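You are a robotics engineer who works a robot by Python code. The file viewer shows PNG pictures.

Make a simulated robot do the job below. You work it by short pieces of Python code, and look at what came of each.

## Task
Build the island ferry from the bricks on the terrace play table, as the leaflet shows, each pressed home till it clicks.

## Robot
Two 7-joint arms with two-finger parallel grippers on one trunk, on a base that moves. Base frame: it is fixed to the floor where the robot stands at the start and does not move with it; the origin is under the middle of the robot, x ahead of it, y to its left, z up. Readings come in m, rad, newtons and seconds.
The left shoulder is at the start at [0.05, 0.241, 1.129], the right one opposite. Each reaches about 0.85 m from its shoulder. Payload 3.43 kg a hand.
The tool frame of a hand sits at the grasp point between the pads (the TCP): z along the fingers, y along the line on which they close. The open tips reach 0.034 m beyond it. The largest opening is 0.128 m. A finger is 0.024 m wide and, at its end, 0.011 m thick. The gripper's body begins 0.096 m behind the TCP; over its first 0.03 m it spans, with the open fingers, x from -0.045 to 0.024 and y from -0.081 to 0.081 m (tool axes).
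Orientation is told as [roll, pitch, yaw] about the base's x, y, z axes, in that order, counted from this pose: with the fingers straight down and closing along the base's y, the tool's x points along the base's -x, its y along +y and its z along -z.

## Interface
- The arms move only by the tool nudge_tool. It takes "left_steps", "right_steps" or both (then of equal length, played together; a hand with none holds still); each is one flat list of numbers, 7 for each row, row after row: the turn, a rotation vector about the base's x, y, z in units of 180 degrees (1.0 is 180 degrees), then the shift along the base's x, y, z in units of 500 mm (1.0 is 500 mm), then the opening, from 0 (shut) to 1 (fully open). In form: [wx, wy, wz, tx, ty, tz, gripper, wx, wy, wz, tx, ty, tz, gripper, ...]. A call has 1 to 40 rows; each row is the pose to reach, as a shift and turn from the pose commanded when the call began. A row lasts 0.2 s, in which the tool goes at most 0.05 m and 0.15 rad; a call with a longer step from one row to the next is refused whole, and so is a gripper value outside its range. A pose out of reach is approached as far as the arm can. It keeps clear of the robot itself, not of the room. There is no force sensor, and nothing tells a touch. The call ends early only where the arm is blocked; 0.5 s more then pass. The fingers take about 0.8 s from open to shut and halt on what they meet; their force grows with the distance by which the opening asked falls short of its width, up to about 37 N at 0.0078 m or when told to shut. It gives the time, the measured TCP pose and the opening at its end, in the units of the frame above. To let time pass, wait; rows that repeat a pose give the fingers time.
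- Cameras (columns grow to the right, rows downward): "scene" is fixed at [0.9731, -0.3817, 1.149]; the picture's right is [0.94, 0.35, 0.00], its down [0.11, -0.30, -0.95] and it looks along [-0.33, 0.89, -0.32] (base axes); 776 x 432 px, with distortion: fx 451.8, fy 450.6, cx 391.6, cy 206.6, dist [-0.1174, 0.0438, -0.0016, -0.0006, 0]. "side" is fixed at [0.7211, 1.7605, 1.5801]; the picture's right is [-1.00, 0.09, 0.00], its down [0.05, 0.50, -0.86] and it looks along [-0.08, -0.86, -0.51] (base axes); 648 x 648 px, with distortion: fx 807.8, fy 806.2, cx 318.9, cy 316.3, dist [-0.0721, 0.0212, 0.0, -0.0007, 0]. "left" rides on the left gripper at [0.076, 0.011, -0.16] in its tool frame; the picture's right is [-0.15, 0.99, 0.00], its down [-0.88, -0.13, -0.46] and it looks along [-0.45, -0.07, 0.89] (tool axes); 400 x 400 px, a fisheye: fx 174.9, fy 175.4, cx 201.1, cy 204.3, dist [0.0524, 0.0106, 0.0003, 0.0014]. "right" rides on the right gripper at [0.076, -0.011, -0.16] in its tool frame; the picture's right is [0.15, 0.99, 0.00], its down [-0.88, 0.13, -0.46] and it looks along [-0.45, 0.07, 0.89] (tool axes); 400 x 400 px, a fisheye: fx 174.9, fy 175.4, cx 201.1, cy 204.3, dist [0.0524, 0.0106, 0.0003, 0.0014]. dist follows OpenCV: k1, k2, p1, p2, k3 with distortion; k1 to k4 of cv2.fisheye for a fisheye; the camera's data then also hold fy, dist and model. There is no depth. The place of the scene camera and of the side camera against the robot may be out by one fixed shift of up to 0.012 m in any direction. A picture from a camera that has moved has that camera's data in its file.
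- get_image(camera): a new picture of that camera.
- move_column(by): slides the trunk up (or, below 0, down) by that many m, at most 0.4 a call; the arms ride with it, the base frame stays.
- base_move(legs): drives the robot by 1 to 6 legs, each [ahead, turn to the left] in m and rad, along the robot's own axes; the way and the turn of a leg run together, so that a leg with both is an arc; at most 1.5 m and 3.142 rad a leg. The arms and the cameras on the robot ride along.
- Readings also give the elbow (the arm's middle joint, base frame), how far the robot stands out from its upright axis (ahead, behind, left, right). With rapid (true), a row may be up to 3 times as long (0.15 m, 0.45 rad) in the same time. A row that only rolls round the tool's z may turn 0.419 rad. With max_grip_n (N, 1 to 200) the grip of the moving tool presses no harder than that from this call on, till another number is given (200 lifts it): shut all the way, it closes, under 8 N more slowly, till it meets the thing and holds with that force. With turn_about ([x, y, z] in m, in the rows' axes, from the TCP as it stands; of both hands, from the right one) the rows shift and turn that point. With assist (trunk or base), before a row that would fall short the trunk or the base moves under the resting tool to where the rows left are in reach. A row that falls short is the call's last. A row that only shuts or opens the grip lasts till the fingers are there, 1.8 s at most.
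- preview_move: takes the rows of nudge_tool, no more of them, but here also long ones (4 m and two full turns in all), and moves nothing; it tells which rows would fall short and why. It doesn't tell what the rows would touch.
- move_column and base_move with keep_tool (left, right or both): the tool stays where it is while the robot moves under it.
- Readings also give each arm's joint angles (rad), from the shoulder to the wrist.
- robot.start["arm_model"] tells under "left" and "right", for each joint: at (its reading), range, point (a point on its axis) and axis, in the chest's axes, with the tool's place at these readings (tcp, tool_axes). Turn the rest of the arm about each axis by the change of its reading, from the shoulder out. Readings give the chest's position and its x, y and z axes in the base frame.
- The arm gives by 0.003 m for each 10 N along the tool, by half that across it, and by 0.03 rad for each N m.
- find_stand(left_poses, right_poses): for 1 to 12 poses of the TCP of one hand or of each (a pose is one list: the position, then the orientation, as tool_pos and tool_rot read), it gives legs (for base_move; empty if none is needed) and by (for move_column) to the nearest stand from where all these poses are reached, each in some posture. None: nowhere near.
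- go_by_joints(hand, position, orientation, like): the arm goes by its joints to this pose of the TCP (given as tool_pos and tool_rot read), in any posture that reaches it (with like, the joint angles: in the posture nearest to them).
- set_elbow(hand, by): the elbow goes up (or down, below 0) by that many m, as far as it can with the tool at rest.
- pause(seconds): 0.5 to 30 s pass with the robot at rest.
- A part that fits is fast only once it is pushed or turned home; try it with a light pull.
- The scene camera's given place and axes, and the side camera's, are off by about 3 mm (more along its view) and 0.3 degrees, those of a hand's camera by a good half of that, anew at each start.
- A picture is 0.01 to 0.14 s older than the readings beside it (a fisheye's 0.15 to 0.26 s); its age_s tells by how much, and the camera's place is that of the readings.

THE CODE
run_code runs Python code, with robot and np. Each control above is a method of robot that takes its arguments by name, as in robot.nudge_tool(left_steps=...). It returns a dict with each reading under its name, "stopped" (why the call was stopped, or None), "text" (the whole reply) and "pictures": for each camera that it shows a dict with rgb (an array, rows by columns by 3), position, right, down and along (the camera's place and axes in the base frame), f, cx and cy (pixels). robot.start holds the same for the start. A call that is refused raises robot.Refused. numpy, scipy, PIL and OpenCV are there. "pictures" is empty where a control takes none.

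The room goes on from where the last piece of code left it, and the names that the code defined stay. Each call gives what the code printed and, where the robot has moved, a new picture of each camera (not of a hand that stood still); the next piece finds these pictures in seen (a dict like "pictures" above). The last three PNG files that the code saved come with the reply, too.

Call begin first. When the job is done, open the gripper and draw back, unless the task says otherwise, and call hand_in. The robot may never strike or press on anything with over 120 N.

Request:
begin()

```text
The code runs in /workdir/runs/start0.
t: 0.0
left_tool_pos: [0.289, 0.4218, 1.0253]
left_tool_rot: [0.001, 0.0, -0.001]
left_finger_gap: 0.1278
left_joint angles: [0.637, 1.845, -0.297, 2.147, 1.955, -1.742, 0.483]
left_elbow: [0.0152, 0.5367, 1.204]
right_tool_pos: [0.3667, 0.0672, 1.016]
right_tool_rot: [0.0, 0.001, 0.0]
right_finger_gap: 0.1279
right_joint angles: [1.752, 0.016, -1.37, 1.574, -1.386, 1.772, -1.545]
right_elbow: [0.355, -0.2258, 1.1869]
trunk travel left (down, up): [-0.3, 0.101]
robot x, y, heading: [-0.0005, 0.0018, 0.004]
stands out: [0.42, 0.28, 0.61, 0.294]
chest position: [-0.0, -0.0006, 1.1291]
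chest axes: [[1.0, 0.0, 0.0], [0.0, 1.0, 0.0], [0.0, 0.0, 1.0]]
at 0 s; pictures: scene, right, left, side
```

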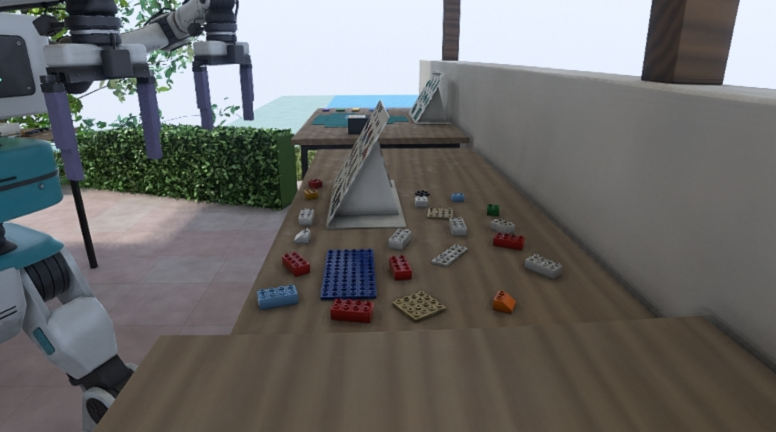

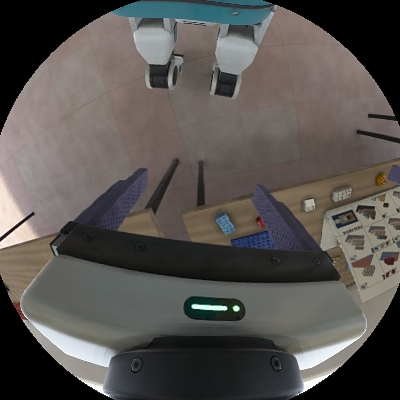

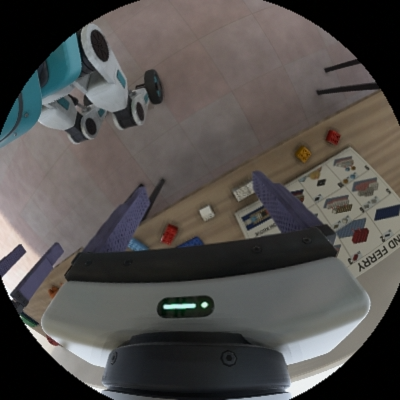

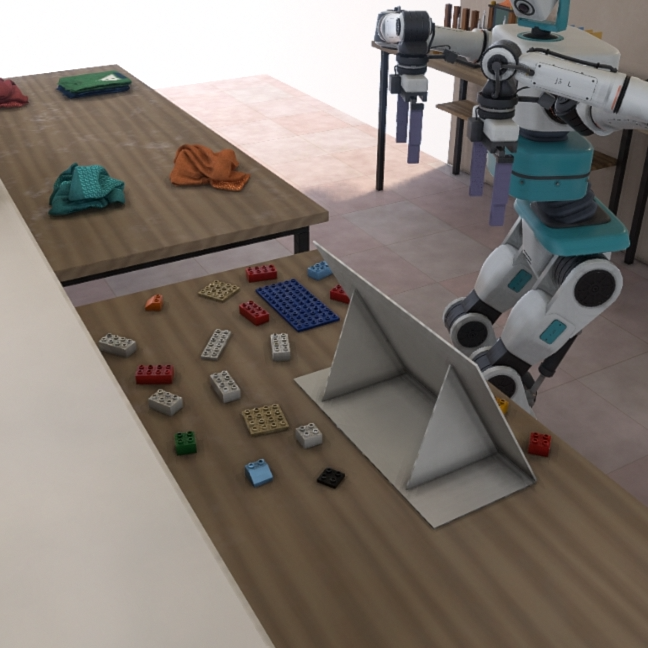

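```python
import cv2, os, json
from PIL import Image
S=robot.start
print(S.keys())
for k,v in S['pictures'].items():
    print(k,{a:(b if a!='rgb' else b.shape) for a,b in v.items()})
print(S['arm_model'])
print(S['text'])
def save(im,name,scale=1,crop=None):
    a=im['rgb'] if isinstance(im,dict) else im
    if crop: a=a[crop[1]:crop[3],crop[0]:crop[2]]
    a=cv2.resize(np.ascontiguousarray(a),None,fx=scale,fy=scale,interpolation=cv2.INTER_CUBIC)
    Image.fromarray(a).save(name)
save(S['pictures']['scene'],'a.png',4,(240,90,580,340))
save(S['pictures']['side'],'b.png',3,(80,230,570,540))
save(S['pictures']['left'],'c.png',3)
import time
```

```text
dict_keys(['stopped', 'text', 't', 'left_tool_pos', 'left_tool_rot', 'left_finger_gap', 'left_joint angles', 'left_elbow', 'right_tool_pos', 'right_tool_rot', 'right_finger_gap', 'right_joint angles', 'right_elbow', 'trunk travel left (down, up)', 'robot x, y, heading', 'stands out', 'chest position', 'chest axes', 'pictures', 'arm_model'])
scene {'position': array([ 0.9731, -0.3817,  1.149 ]), 'right': array([0.9369, 0.3495, 0.    ]), 'down': array([ 0.1134, -0.3039, -0.9459]), 'along': array([-0.3306,  0.8863, -0.3244]), 'f': 451.8, 'cx': 391.6, 'cy': 206.6, 'fy': 450.6, 'dist': array([-0.1174,  0.0438, -0.0016, -0.0006,  0.    ]), 'model': 'radial', 'age_s': 0.091, 'rgb': (432, 776, 3)}
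right {'position': array([0.2896, 0.0557, 1.1744]), 'right': array([-1.470e-01,  9.891e-01,  4.000e-04]), 'down': array([0.8807, 0.1307, 0.4553]), 'along': array([ 0.4503,  0.0673, -0.8904]), 'f': 174.9, 'cx': 201.1, 'cy': 204.3, 'fy': 175.4, 'dist': array([0.0524, 0.0106, 0.0003, 0.0014]), 'model': 'fisheye', 'age_s': 0.245, 'rgb': (400, 400, 3)}
left {'position': array([0.2107, 0.434 , 1.186 ]), 'right': array([ 1.474e-01,  9.890e-01, -6.000e-04]), 'down': array([ 0.881 , -0.131 ,  0.4547]), 'along': array([ 0.4496, -0.0676, -0.8906]), 'f': 174.9, 'cx': 201.1, 'cy': 204.3, 'fy': 175.4, 'dist': array([0.0524, 0.0106, 0.0003, 0.0014]), 'model': 'fisheye', 'age_s': 0.238, 'rgb': (400, 400, 3)}
side {'position': array([0.7211, 1.7605, 1.5801]), 'right': array([-0.9955,  0.0949,  0.    ]), 'down': array([ 0.0481,  0.5045, -0.8621]), 'along': array([-0.0818, -0.8582, -0.5068]), 'f': 807.8, 'cx': 318.9, 'cy': 316.3, 'fy': 806.2, 'dist': array([-0.0721,  0.0212,  0.    , -0.0007,  0.    ]), 'model': 'radial', 'age_s': 0.078, 'rgb': (648, 648, 3)}
{'left': {'at': [0.63757, 1.84464, -0.29653, 2.14623, 1.95477, -1.74114, 0.48293], 'range': [[-1.15192, 2.96706], [-0.40143, 2.56563], [-2.56563, 2.56563], [0.03491, 2.51327], [-2.86234, 2.86234], [-2.00713, 2.00713], [-3.00197, 3.00197]], 'point': [[0.05, 0.1768, 0.0], [0.05, 0.2412, 0.0], [0.035, 0.3307, 0.0202], [0.0188, 0.5412, 0.0742], [0.1101, 0.5143, 0.0979], [0.2881, 0.4209, 0.1325], [0.2881, 0.4209, 0.0775]], 'axis': [[0.0, -1.0, 0.0], [0.8035, 0.0, 0.5953], [0.161, -0.9627, -0.2173], [0.3132, 0.2586, -0.9138], [-0.8728, 0.4576, -0.1697], [-0.4644, -0.8856, 0.0001], [-0.0001, 0.0002, 1.0]], 'slides': [False, False, False, False, False, False, False], 'tcp': [0.2882, 0.4209, -0.1035], 'tool_axes': [[-1.0, 0.0, -0.0001], [0.0,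 1.0, -0.0002], [0.0001, -0.0002, -1.0]]}, 'right': {'at': [1.75144, 0.01553, -1.36921, 1.57516, -1.38562, 1.77099, -1.54479], 'range': [[-1.15192, 2.96706], [-0.40143, 2.56563], [-2.56563, 2.56563], [0.03491, 2.51327], [-2.86234, 2.86234], [-2.00713, 2.00713], [-3.00197, 3.00197]], 'point': [[0.05, -0.1767, 0.0], [0.05, -0.2411, 0.0], [0.1415, -0.2426, 0.0167], [0.3545, -0.2263, 0.0597], [0.3717, -0.1325, 0.0824], [0.3666, 0.0673, 0.123], [0.3666, 0.0673, 0.068]], 'axis': [[0.0, -1.0, 0.0], [0.1797, 0.0, -0.9837], [0.9836, -0.0154, 0.1797], [-0.1791, -0.2002, 0.9633], [-0.0254, 0.9797, 0.1989], [-0.9997, -0.0259, -0.0001], [0.0001, 0.0, -1.0]], 'slides': [False, False, False, False, False, False, False], 'tcp': [0.3666, 0.0673, -0.113], 'tool_axes': [[-1.0, 0.0001, -0.0001], [0.0001, 1.0, 0.0], [0.0001, 0.0, -1.0]]}}
t: 0.0
left_tool_pos: [0.289, 0.4218, 1.0253]
left_tool_rot: [0.001, 0.0, -0.001]
left_finger_gap: 0.1278
left_joint angles: [0.637, 1.845, -0.297, 2.147, 1.955, -1.742, 0.483]
left_elbow: [0.0152, 0.5367, 1.204]
right_tool_pos: [0.3667, 0.0672, 1.016]
right_tool_rot: [0.0, 0.001, 0.0]
right_finger_gap: 0.1279
right_joint angles: [1.752, 0.016, -1.37, 1.574, -1.386, 1.772, -1.545]
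right_elbow: [0.355, -0.2258, 1.1869]
trunk travel left (down, up): [-0.3, 0.101]
robot x, y, heading: [-0.0005, 0.0018, 0.004]
stands out: [0.42, 0.28, 0.61, 0.294]
chest position: [-0.0, -0.0006, 1.1291]
chest axes: [[1.0, 0.0, 0.0], [0.0, 1.0, 0.0], [0.0, 0.0, 1.0]]
at 0 s; pictures: a.png, b.png, c.png
```

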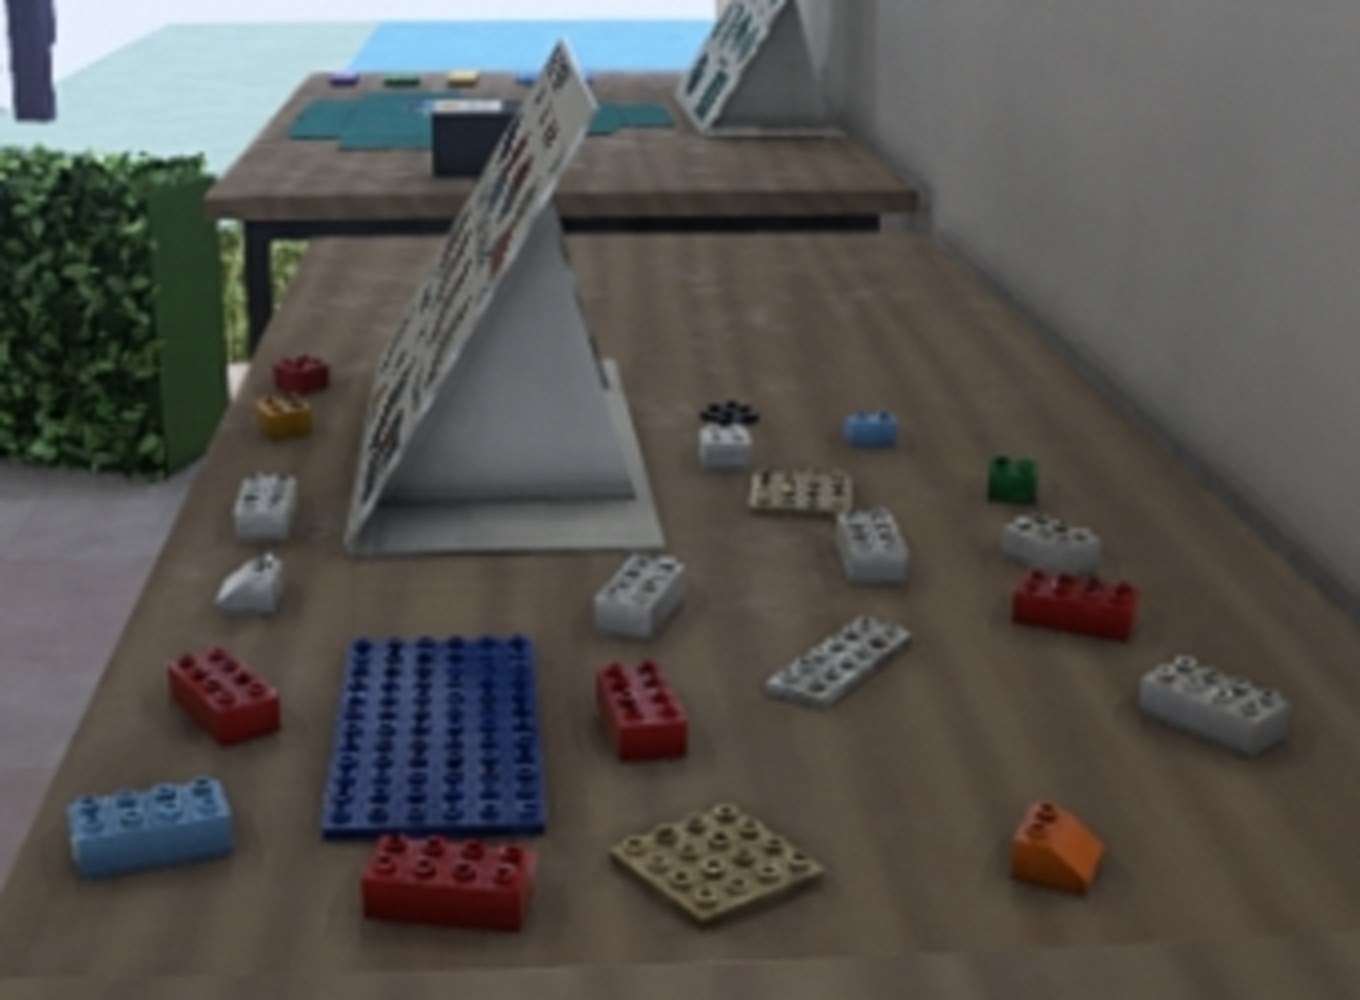

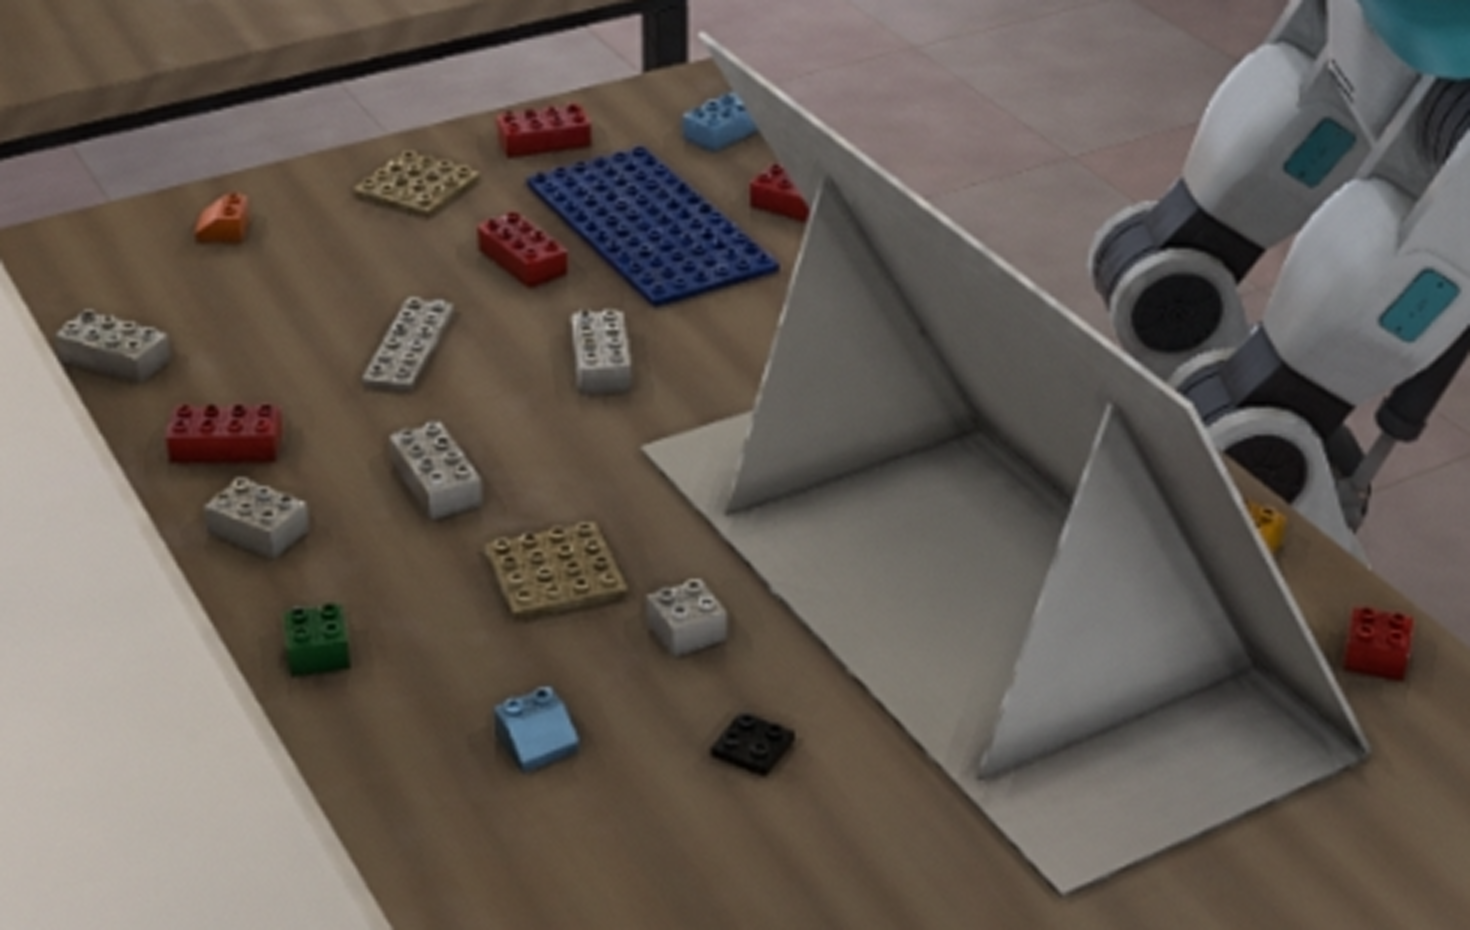

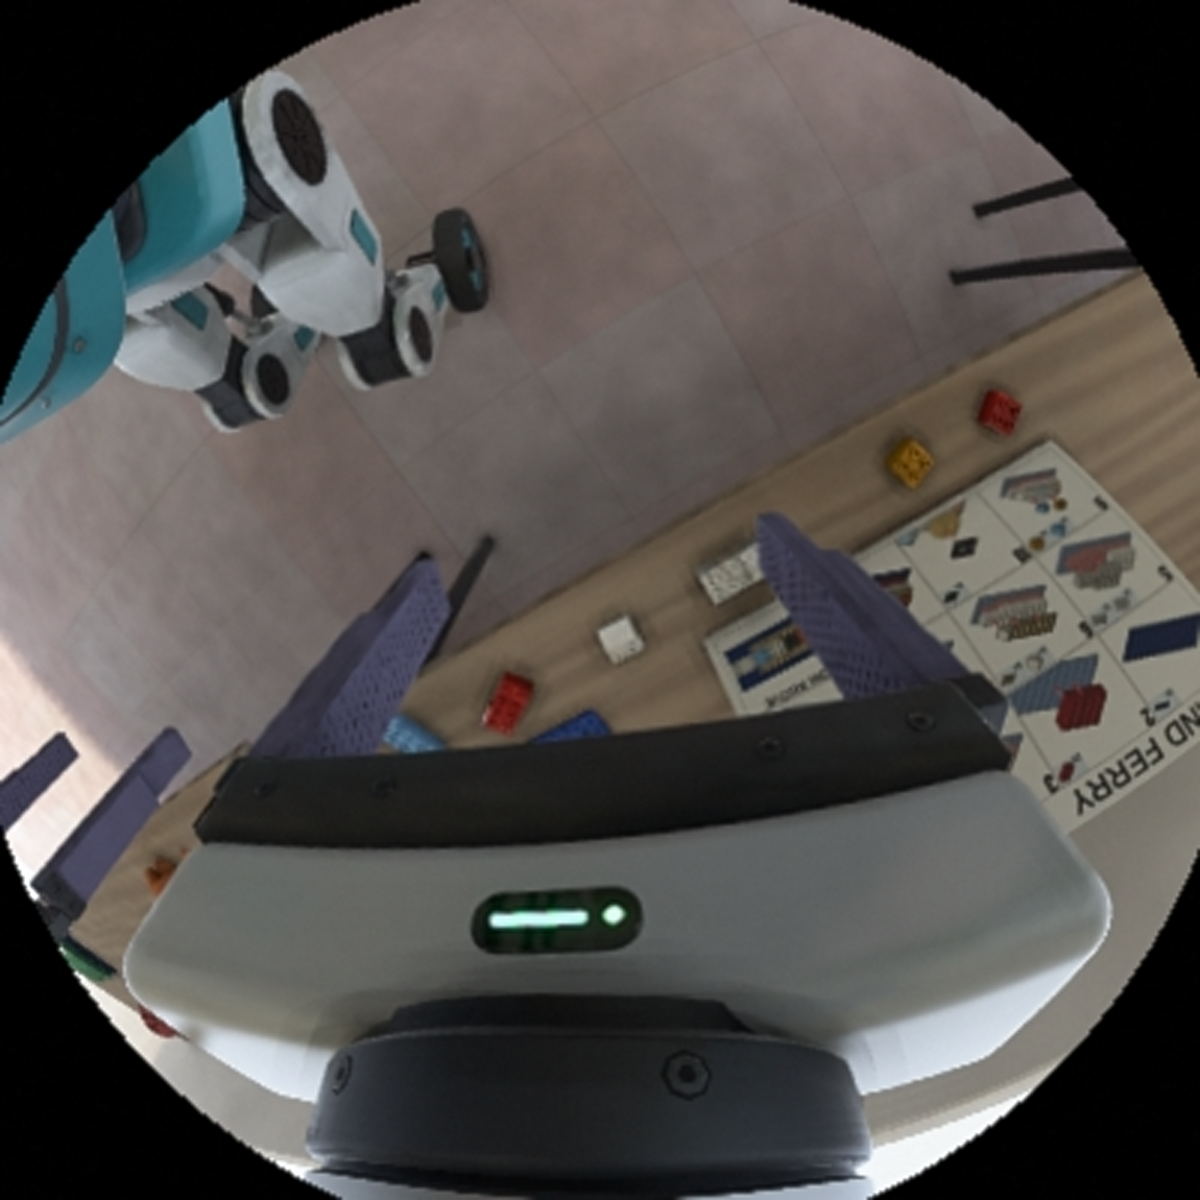

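```python
from scipy.spatial.transform import Rotation as Rot
from scipy.optimize import least_squares
def Kof(c): return np.array([[c['f'],0,c['cx']],[0,c['fy'],c['cy']],[0,0,1.]])
def Rof(c):
    R=np.array([c['right'],c['down'],c['along']]).T
    u,s,vt=np.linalg.svd(R); return u@vt
def proj(c,P):
    P=np.atleast_2d(np.array(P,float)); X=(P-c['position'])@Rof(c)
    d=c['dist']
    if c['model']=='fisheye':
        r=np.hypot(X[:,0],X[:,1])+1e-12; th=np.arctan2(r,X[:,2])
        td=th*(1+d[0]*th**2+d[1]*th**4+d[2]*th**6+d[3]*th**8)
        x=X[:,0]/r*td;y=X[:,1]/r*td
    else:
        a=X[:,0]/X[:,2];b=X[:,1]/X[:,2];r2=a*a+b*b
        k=1+d[0]*r2+d[1]*r2**2+d[4]*r2**3
        x=a*k+2*d[2]*a*b+d[3]*(r2+2*a*a); y=b*k+d[2]*(r2+2*b*b)+2*d[3]*a*b
    return np.c_[c['f']*x+c['cx'],c['fy']*y+c['cy']]
def ray(c,uv):
    uv=np.atleast_2d(np.array(uv,float)); d=c['dist']
    if c['model']=='fisheye':
        x=(uv[:,0]-c['cx'])/c['f'];y=(uv[:,1]-c['cy'])/c['fy'];td=np.hypot(x,y)+1e-12;th=td.copy()
        for i in range(20):
            th=th-(th*(1+d[0]*th**2+d[1]*th**4+d[2]*th**6+d[3]*th**8)-td)/(1+3*d[0]*th**2+5*d[1]*th**4+7*d[2]*th**6+9*d[3]*th**8)
        X=np.c_[x/td*np.sin(th),y/td*np.sin(th),np.cos(th)]
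    else:
        p=cv2.undistortPoints(uv.reshape(-1,1,2),Kof(c),np.array(d)).reshape(-1,2)
        X=np.c_[p,np.ones(len(p))];X/=np.linalg.norm(X,axis=1)[:,None]
    return X@Rof(c).T
def onz(c,uv,z):
    r=ray(c,uv); t=(z-c['position'][2])/r[:,2]; return c['position']+r*t[:,None]
def tri(obs):
    A=np.zeros((3,3));b=np.zeros(3)
    for c,uv in obs:
        r=ray(c,uv)[0];M=np.eye(3)-np.outer(r,r);A+=M;b+=M@c['position']
    P=np.linalg.solve(A,b)
    return P,[float(np.linalg.norm(proj(c,P)[0]-uv).round(1)) for c,uv in obs]
np.set_printoptions(precision=4,suppress=True,linewidth=160)
sc=S['pictures']['scene'];sd=S['pictures']['side']
A=lambda x,y:(240+(x+.5)/4-.5,90+(y+.5)/4-.5)
B=lambda x,y:(80+(x+.5)/3-.5,230+(y+.5)/3-.5)
for n,a,b in [('plate',A(545,825),B(528,180)),('plate2',A(535,642),B(655,297)),('plate3',A(350,645),B(778,263)),('plate4',A(325,830),B(645,150)),('leaf top near',A(597,105),B(701,35)),('leaf top far',A(563,40),B(1190,403)),('foot',A(663,545),B(642,448)),('foot2',A(612,362),B(1063,893)),('red22',A(302,365),B(1381,625)),('orange',A(1045,812),B(236,199))]:
    print(n,tri([(sc,a),(sd,b)]))
```

```text
plate (array([0.7119, 0.2412, 0.7564]), [0.1, 0.1])
plate2 (array([0.6349, 0.4124, 0.7575]), [0.7, 0.7])
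plate3 (array([0.5481, 0.3743, 0.7571]), [0.2, 0.2])
plate4 (array([0.6261, 0.2039, 0.7564]), [0.2, 0.2])
leaf top near (array([0.6155, 0.5613, 1.0158]), [0.3, 0.4])
leaf top far (array([0.4434, 0.9376, 1.0125]), [0.2, 0.5])
foot (array([0.6523, 0.5758, 0.7535]), [0.5, 0.7])
foot2 (array([0.4797, 0.9554, 0.7511]), [0.6, 1.4])
red22 (array([0.2778, 0.8015, 0.7702]), [0.0, 0.1])
orange (array([0.9135, 0.2874, 0.7771]), [0.9, 0.7])
at 0 s; pictures: none, as the robot has not moved
```

```python
TH=np.radians(24.3)
U=np.array([np.cos(TH),np.sin(TH),0]);V=np.array([-np.sin(TH),np.cos(TH),0]);Z=np.array([0,0,1.])
def W(u,v,z): return u*U+v*V+z*Z
def T(P): P=np.array(P); return np.stack([P@U,P@V,P@Z],-1)
def warp(c,O,ex,ey,w,h,res):
    xs,ys=np.meshgrid(np.arange(w),np.arange(h))
    P=O+(xs.reshape(-1,1)*res)*ex+(ys.reshape(-1,1)*res)*ey
    uv=proj(c,P).astype(np.float32).reshape(h,w,2)
    return cv2.remap(c['rgb'],uv[...,0],uv[...,1],cv2.INTER_CUBIC)
def top(c,u0,u1,v0,v1,z,res=0.001,grid=0.05):
    # picture: up = +u, left = +v
    w=int((v1-v0)/res);h=int((u1-u0)/res)
    im=warp(c,W(u1,v1,z),-V,-U,w,h,res).copy()
    if grid:
        for u in np.arange(np.ceil(u0/grid)*grid,u1,grid):
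            y=int(round((u1-u)/res));cv2.line(im,(0,y),(12,y),(255,255,0),1);cv2.putText(im,'%.3f'%u,(14,y+4),0,0.4,(255,255,0),1)
        for v in np.arange(np.ceil(v0/grid)*grid,v1,grid):
            x=int(round((v1-v)/res));cv2.line(im,(x,0),(x,12),(255,255,0),1);cv2.putText(im,'%.2f'%v,(x-16,24),0,0.4,(255,255,0),1)
    return im
save(top(sc,0.45,1.3,-0.3,0.9,0.772),'a.png');save(top(sd,0.45,1.3,-0.3,0.9,0.772),'b.png')
print(T(onz(sc,[A(348,552),A(0,890),A(310,238),A(930,233),A(1360,615)],0.752)))
print(T([[0.6155,0.5613,1.0158],[0.4434,0.9376,1.0125]]))
print(T(onz(sd,[(322,250),(75,307),(648,513)],0.752)))
print(tri([(sc,(160,337)),(sd,(328,211))]),tri([(sc,(420,60)),(sd,(0,180))]))
```

```text
[[ 0.6421  0.2621  0.752 ]
 [ 0.525  -0.1071  0.752 ]
 [ 0.5365  1.1977  0.752 ]
 [ 1.2151  1.1806  0.752 ]
 [ 1.2079  0.1255  0.752 ]]
[[0.792  0.2583 1.0158]
 [0.79   0.6721 1.0125]]
[[ 0.5234 -0.1795  0.752 ]
 [ 1.1034 -0.1996  0.752 ]
 [ 0.5484  0.8092  0.752 ]]
(array([ 0.528 , -0.0422,  0.8095]), [1.0, 0.5]) (array([0.9051, 0.5145, 1.1418]), [106.2, 130.2])
at 0 s; pictures: a.png, b.png
```

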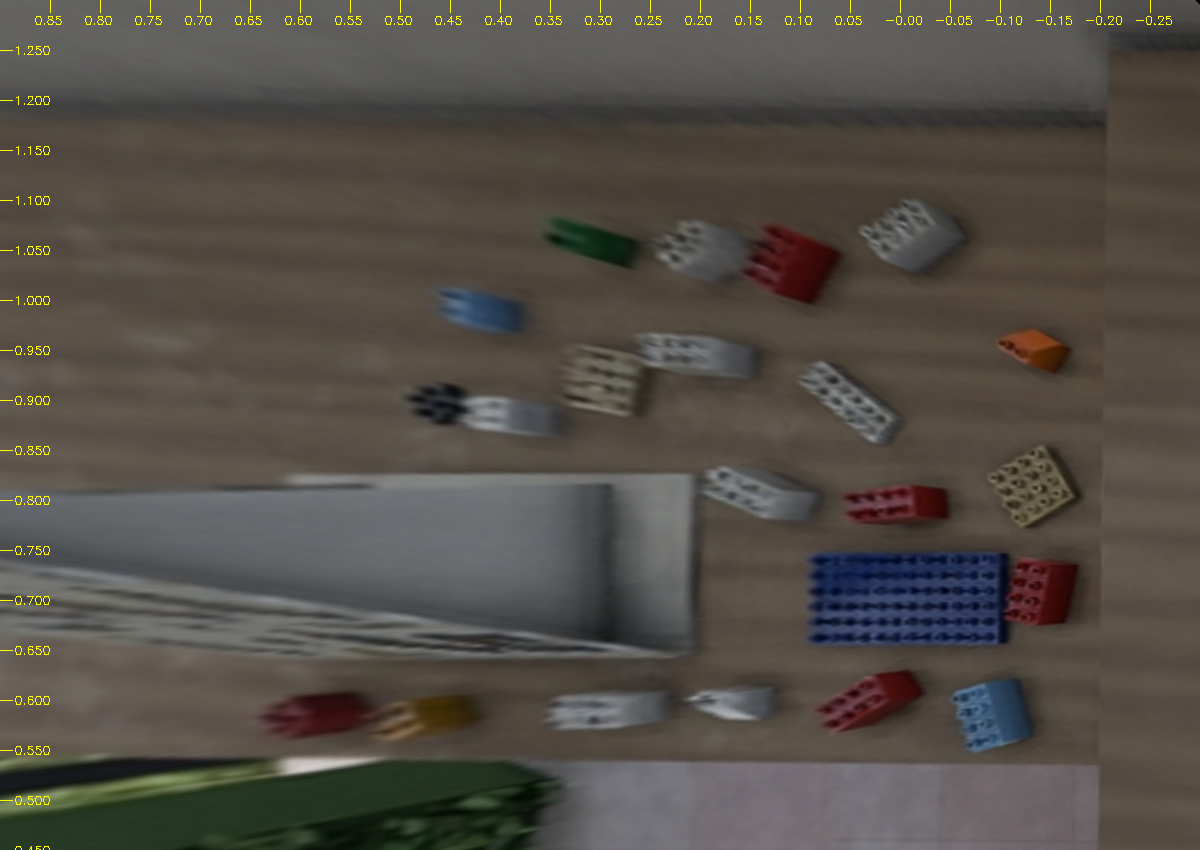

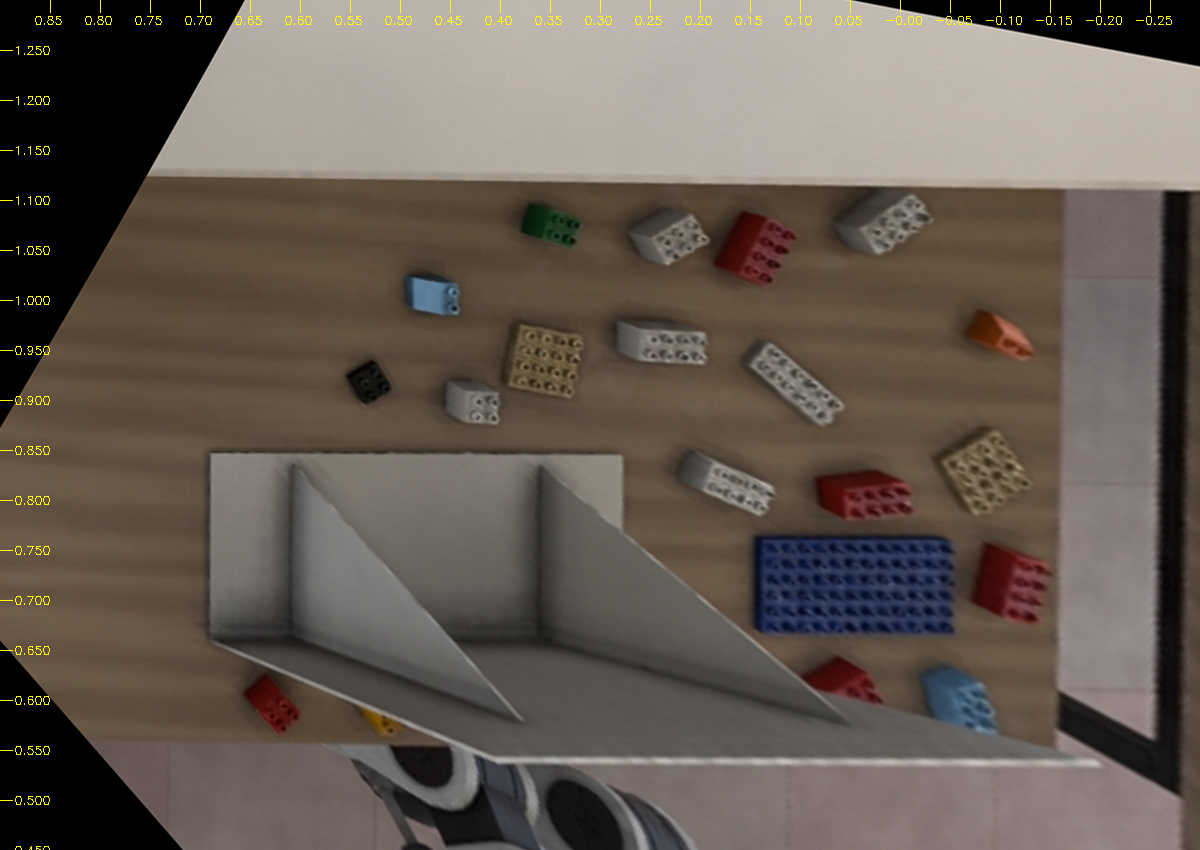

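```python
R0=np.diag([-1.,1,-1])
def Rtool(rpy): return Rot.from_euler('xyz',rpy).as_matrix()@R0
def rpyof(R): return Rot.from_matrix(R@R0.T).as_euler('xyz')
st=dict(S)
def upd(r,quiet=False):
    global st
    st={**st,**{k:v for k,v in r.items()}}
    if r.get('stopped'): print('STOPPED:',r['stopped'])
    return r
def pose(h): return np.array(st[h+'_tool_pos'],float),Rtool(st[h+'_tool_rot'])
def show():
    for h in ('left','right'):
        p,R=pose(h); print(h,'uvz',T(p),'rpy deg (yaw rel table)',(np.degrees(rpyof(R))-[0,0,np.degrees(TH)]).round(2),'gap',st[h+'_finger_gap'],'q',st[h+'_joint angles'],'elbow',T(st[h+'_elbow']))
    b=st['robot x, y, heading'];print('base',T([b[0],b[1],0])[:2],np.degrees(b[2]-TH).round(2),'chest',T(st['chest position']),'out',st['stands out'],st['trunk travel left (down, up)'],'t',st['t'])
r=upd(robot.base_move(legs=[[0,TH-0.004]]));print(r['text']);show()
```

```text
t: 1.8
left_tool_pos: [0.0908, 0.5029, 1.0247]
left_tool_rot: [0.0, 0.001, 0.42]
left_finger_gap: 0.1278
left_joint angles: [0.641, 1.847, -0.3, 2.147, 1.955, -1.74, 0.482]
left_elbow: [-0.2071, 0.5051, 1.2055]
right_tool_pos: [0.3067, 0.2113, 1.016]
right_tool_rot: [-0.001, 0.0, 0.42]
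right_finger_gap: 0.1279
right_joint angles: [1.752, 0.016, -1.37, 1.574, -1.386, 1.772, -1.546]
right_elbow: [0.4161, -0.0641, 1.1906]
trunk travel left (down, up): [-0.3, 0.101]
robot x, y, heading: [-0.0001, -0.001, 0.419]
stands out: [0.421, 0.28, 0.61, 0.294]
chest position: [-0.0, -0.0006, 1.129]
chest axes: [[0.9127, 0.4086, 0.0], [-0.4086, 0.9127, 0.0], [0.0, 0.0, 1.0]]
left uvz [0.2897 0.421  1.0247] rpy deg (yaw rel table) [ 0.    0.06 -0.24] gap 0.1278 q [0.641, 1.847, -0.3, 2.147, 1.955, -1.74, 0.482] elbow [0.0191 0.5456 1.2055]
right uvz [0.3665 0.0664 1.016 ] rpy deg (yaw rel table) [-0.06  0.   -0.24] gap 0.1279 q [1.752, 0.016, -1.37, 1.574, -1.386, 1.772, -1.546] elbow [ 0.3529 -0.2297  1.1906]
base [-0.0005 -0.0009] -0.29 chest [-0.0002 -0.0005  1.129 ] out [0.421, 0.28, 0.61, 0.294] [-0.3, 0.101] t 1.8
at 2 s; pictures: scene, right, left, side
```

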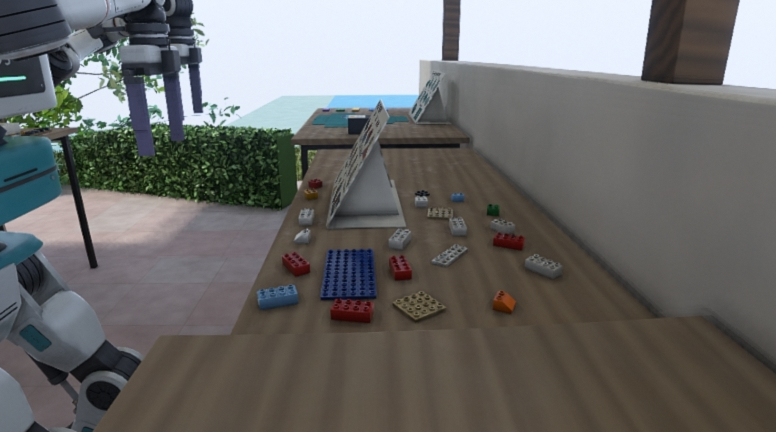

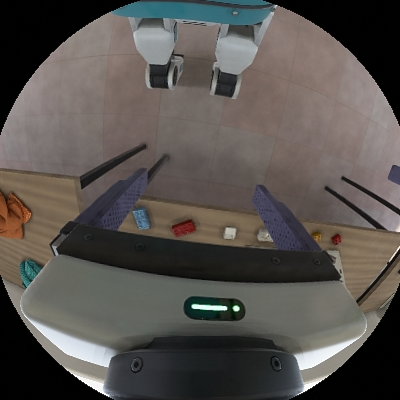

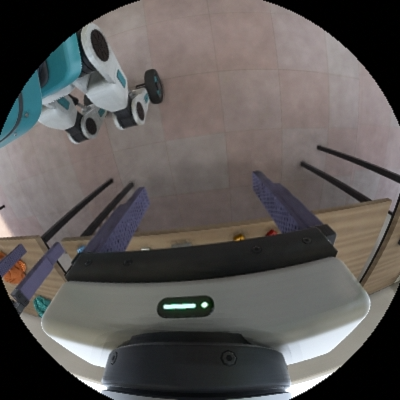

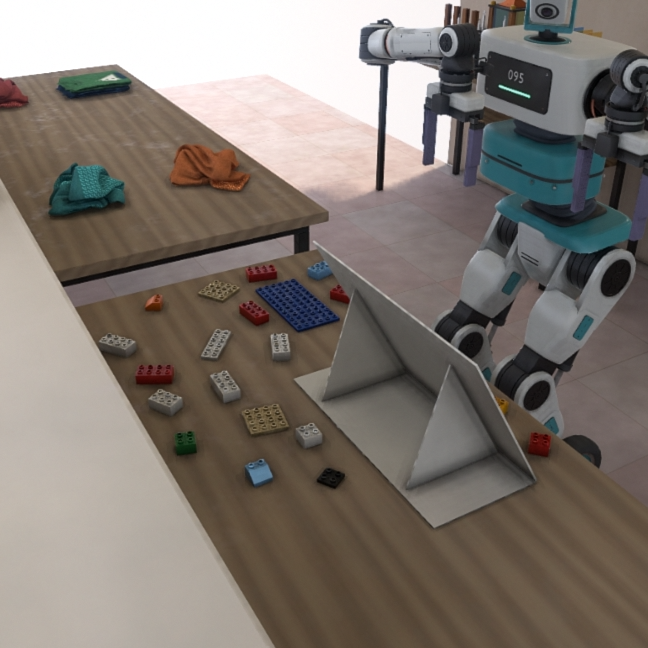

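```python
grip={'left':1.0,'right':1.0}
def RT(roll=0,pitch=0,yaw=0):
    # degrees, in table frame
    return Rot.from_euler('z',TH).as_matrix()@Rot.from_euler('xyz',[roll,pitch,yaw],degrees=True).as_matrix()@R0
def rows_to(h,wps,step=0.035,astep=0.11,base=None):
    p0,Ra=base if base is not None else pose(h); rows=[];pp,Rp=p0,Ra
    for w in wps:
        p,R=w[0],w[1]; g=w[2] if len(w)>2 and w[2] is not None else grip[h]
        if R is None:R=Rp
        rv=Rot.from_matrix(R@Rp.T).as_rotvec()
        n=max(1,int(np.ceil(max(np.linalg.norm(p-pp)/step,np.linalg.norm(rv)/astep))))
        for i in range(1,n+1):
            Ri=Rot.from_rotvec(rv*i/n).as_matrix()@Rp; pi=pp+(p-pp)*i/n
            rows.append(list(Rot.from_matrix(Ri@Ra.T).as_rotvec()/np.pi)+list((pi-p0)/0.5)+[g])
        pp,Rp=p,R
    return rows
def flat(rows): return [float(x) for r in rows for x in r]
def prev(h,wps):
    r=robot.preview_move(**{h+'_steps':flat(rows_to(h,wps,step=0.1,astep=0.3))}); print(r['text']); return r
def go(h,p,R=None,g=None,step=0.035,astep=0.11,via=(),**kw):
    if g is not None: grip[h]=g
    if R is None: R=pose(h)[1]
    rows=rows_to(h,list(via)+[(np.array(p,float),R)],step,astep)
    assert len(rows)<=40,len(rows)
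    r=upd(robot.nudge_tool(**{h+'_steps':flat(rows)},**kw))
    pm,Rm=pose(h); e=T(pm-p)*1000; ea=np.degrees(Rot.from_matrix(Rm@R.T).magnitude())
    if np.linalg.norm(e)>2.5 or ea>1.5: print('  go err mm',e.round(1),'deg',round(ea,2), r['text'][:300])
    return r
def pic(cam):
    r=robot.get_image(camera=cam); upd(r); return r['pictures'][cam]
LO=W(0.642,0.674,0.753); Lup=(W(0.791,0.674,1.015)-LO); LH=np.linalg.norm(Lup); Lup/=LH; Ln=np.cross(-V,Lup)
print(LH,T(Ln))
def leaf(c,res=0.0004,x0=-0.01,x1=0.425,y0=-0.01,y1=0.31):
    return warp(c,LO+Lup*LH-V*x0-Lup*y0,-V,-Lup,int((x1-x0)/res),int((y1-y0)/res),res)
Lc=LO+Lup*LH/2-V*0.207
tgt=Lc+Ln*0.13+Lup*0.17
print(T(tgt))
prev('left',[(tgt,RT(0,-60,0))])
```

```text
0.3014050430898593 [-0.8693  0.      0.4944]
[0.6875 0.467  1.096 ]
every row is in reach
at 2 s; pictures: scene, side
```

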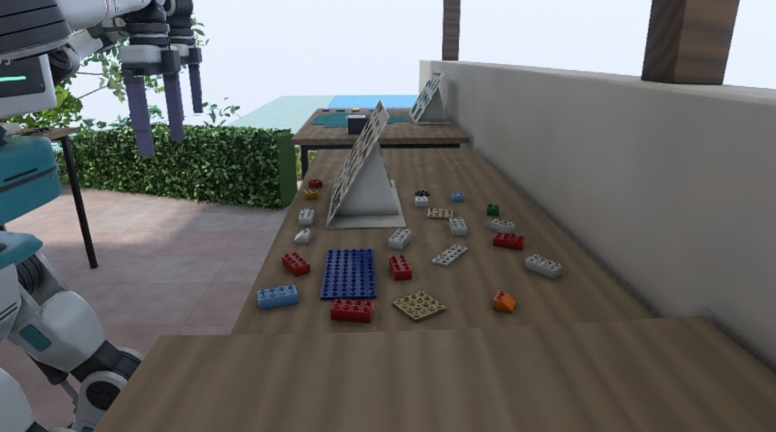

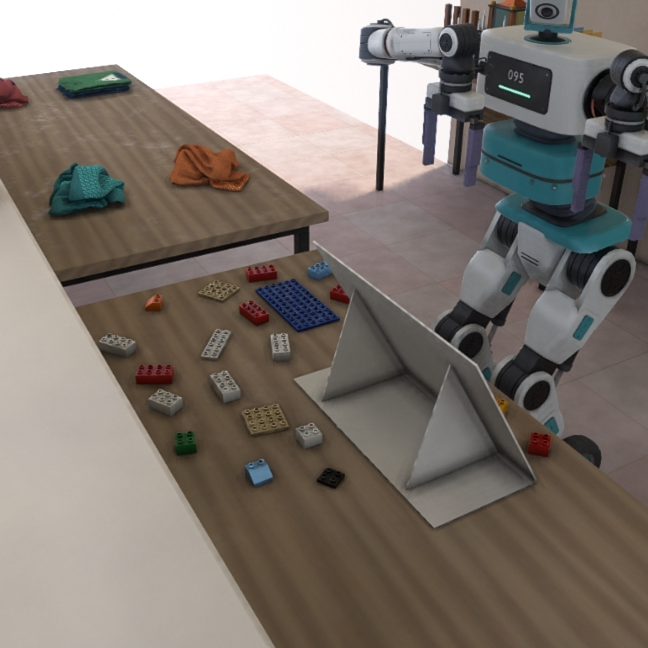

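```python
tgt=Lc+Ln*0.10+Lup*0.12
go('left',tgt,RT(0,-60,0)); c=pic('left'); show()
save(leaf(c),'a.png')
```

```text
go err mm [-0.8  2.   2.4] deg 0.18 t: 4.6
left_tool_pos: [0.4341, 0.7106, 1.0401]
left_tool_rot: [0.006, -1.047, 0.42]
left_finger_gap: 0.1278
left_joint angles: [-0.817, 2.168, 0.496, 1.414, 1.518, -0.251, 0.59]
left_elbow: [-0.0254, 0.5285, 1.2386]
right_tool_pos: [0.3063, 0.2114, 1.0161]
right_tool_rot: [-0.001, -0.002, 0.421]
rig
left uvz [0.6881 0.469  1.0401] rpy deg (yaw rel table) [  0.34 -59.99  -0.24] gap 0.1278 q [-0.817, 2.168, 0.496, 1.414, 1.518, -0.251, 0.59] elbow [0.1943 0.4921 1.2386]
right uvz [0.3662 0.0666 1.0161] rpy deg (yaw rel table) [-0.06 -0.11 -0.18] gap 0.1279 q [1.752, 0.016, -1.37, 1.574, -1.386, 1.772, -1.546] elbow [ 0.3544 -0.2304  1.1898]
base [-0.0005 -0.0009] -0.18 chest [-0.0005 -0.0006  1.1292] out [0.722, 0.28, 0.56, 0.294] [-0.3, 0.101] t 4.6
at 5 s; pictures: scene, left, side, a.png
```

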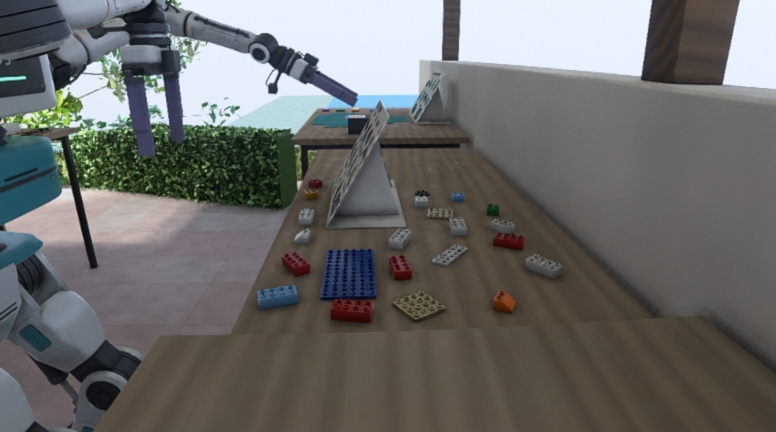

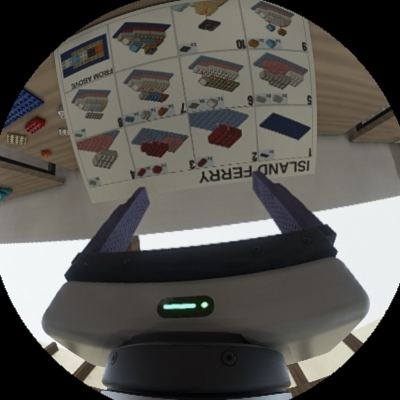

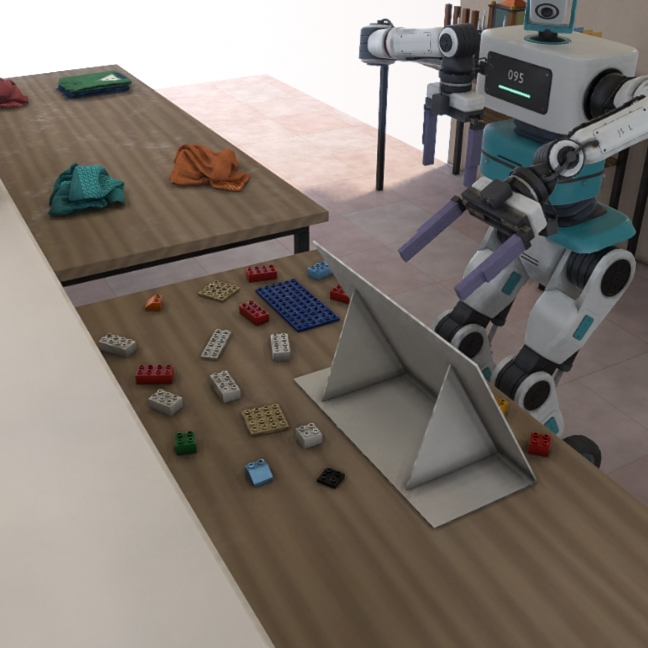

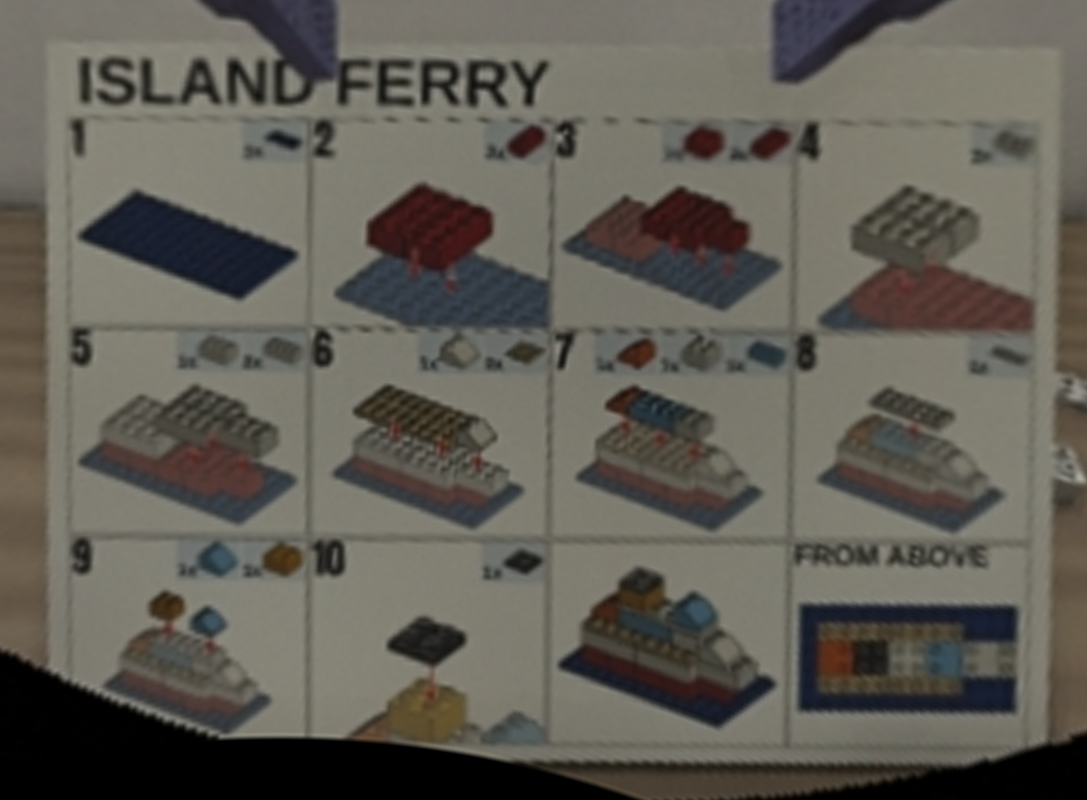

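```python
CAM={'left':np.array([0.076,0.011,-0.16]),'right':np.array([0.076,-0.011,-0.16])}
def cellpose(i,j,pitch=-82,d=0.175):
    R=RT(0,pitch,0)
    P=LO+Lup*LH-V*(0.066+0.096*i)-Lup*(0.079+0.084*j)
    cp=P+Ln*d+Lup*0.005
    p=cp-R@CAM['left']
    tip=p+R@np.array([0.012,0,0.034])
    return p,R,(tip-LO)@Ln
for j in range(3): 
    p,R,cl=cellpose(0,j);print(T(p),cl)
cells={}
j=0
for i in range(4):
    p,R,cl=cellpose(i,j); go('left',p,R); cells[i,j]=pic('left')
def cellimg(i,j,res=0.00015):
    x=0.066+0.096*i;y=0.079+0.084*j
    im=leaf(cells[i,j],res,x-0.055,x+0.055,y-0.05,y+0.05).astype(float)
    return np.clip(im*235/np.percentile(im,90,axis=(0,1)),0,255).astype(np.uint8)
save(np.hstack([cellimg(0,0),cellimg(1,0)]),'a.png');save(np.hstack([cellimg(2,0),cellimg(3,0)]),'b.png')
```

```text
[0.7713 0.597  1.0902] 0.018245020642733326
[0.7298 0.597  1.0172] 0.01824502064273341
[0.6883 0.597  0.9441] 0.01824502064273342
  go err mm [-33.3 -51.1 -22.1] deg 8.66 t: 6.2
left_tool_pos: [0.448, 0.8013, 1.0681]
left_tool_rot: [-0.016, -1.28, 0.438]
left_finger_gap: 0.1278
left_joint angles: [-1.18, 2.129, 0.866, 1.005, 2.78, -0.15, -0.859]
left_elbow: [-0.0032, 0.5412, 1.1863]
left hand out of reach, approached as far as the arm can: row 4 (row 4: joint 1, 5 at
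  go err mm [-28.4  36.5 -15.2] deg 7.41 t: 7.0
left_tool_pos: [0.4559, 0.7956, 1.075]
left_tool_rot: [0.002, -1.302, 0.429]
left_finger_gap: 0.1278
left_joint angles: [-1.171, 2.142, 0.857, 1.03, 2.777, -0.103, -0.845]
left_elbow: [-0.0038, 0.5422, 1.1865]
left hand out of reach, approached as far as the arm can: row 1 (row 1: joint 1, 5 
  go err mm [-2.1 44.9 -0.2] deg 0.97 t: 9.1
left_tool_pos: [0.5554, 0.6391, 1.09]
left_tool_rot: [-0.013, -1.443, 0.425]
left_finger_gap: 0.1278
left_joint angles: [-0.96, 2.552, 0.403, 1.363, 2.866, 0.468, -0.447]
left_elbow: [0.0805, 0.4837, 1.2632]
left hand out of reach, approached as far as the arm can: row 2 (row 2: joint 2, 5 at
at 9 s; pictures: scene, left, side, a.png, b.png
```

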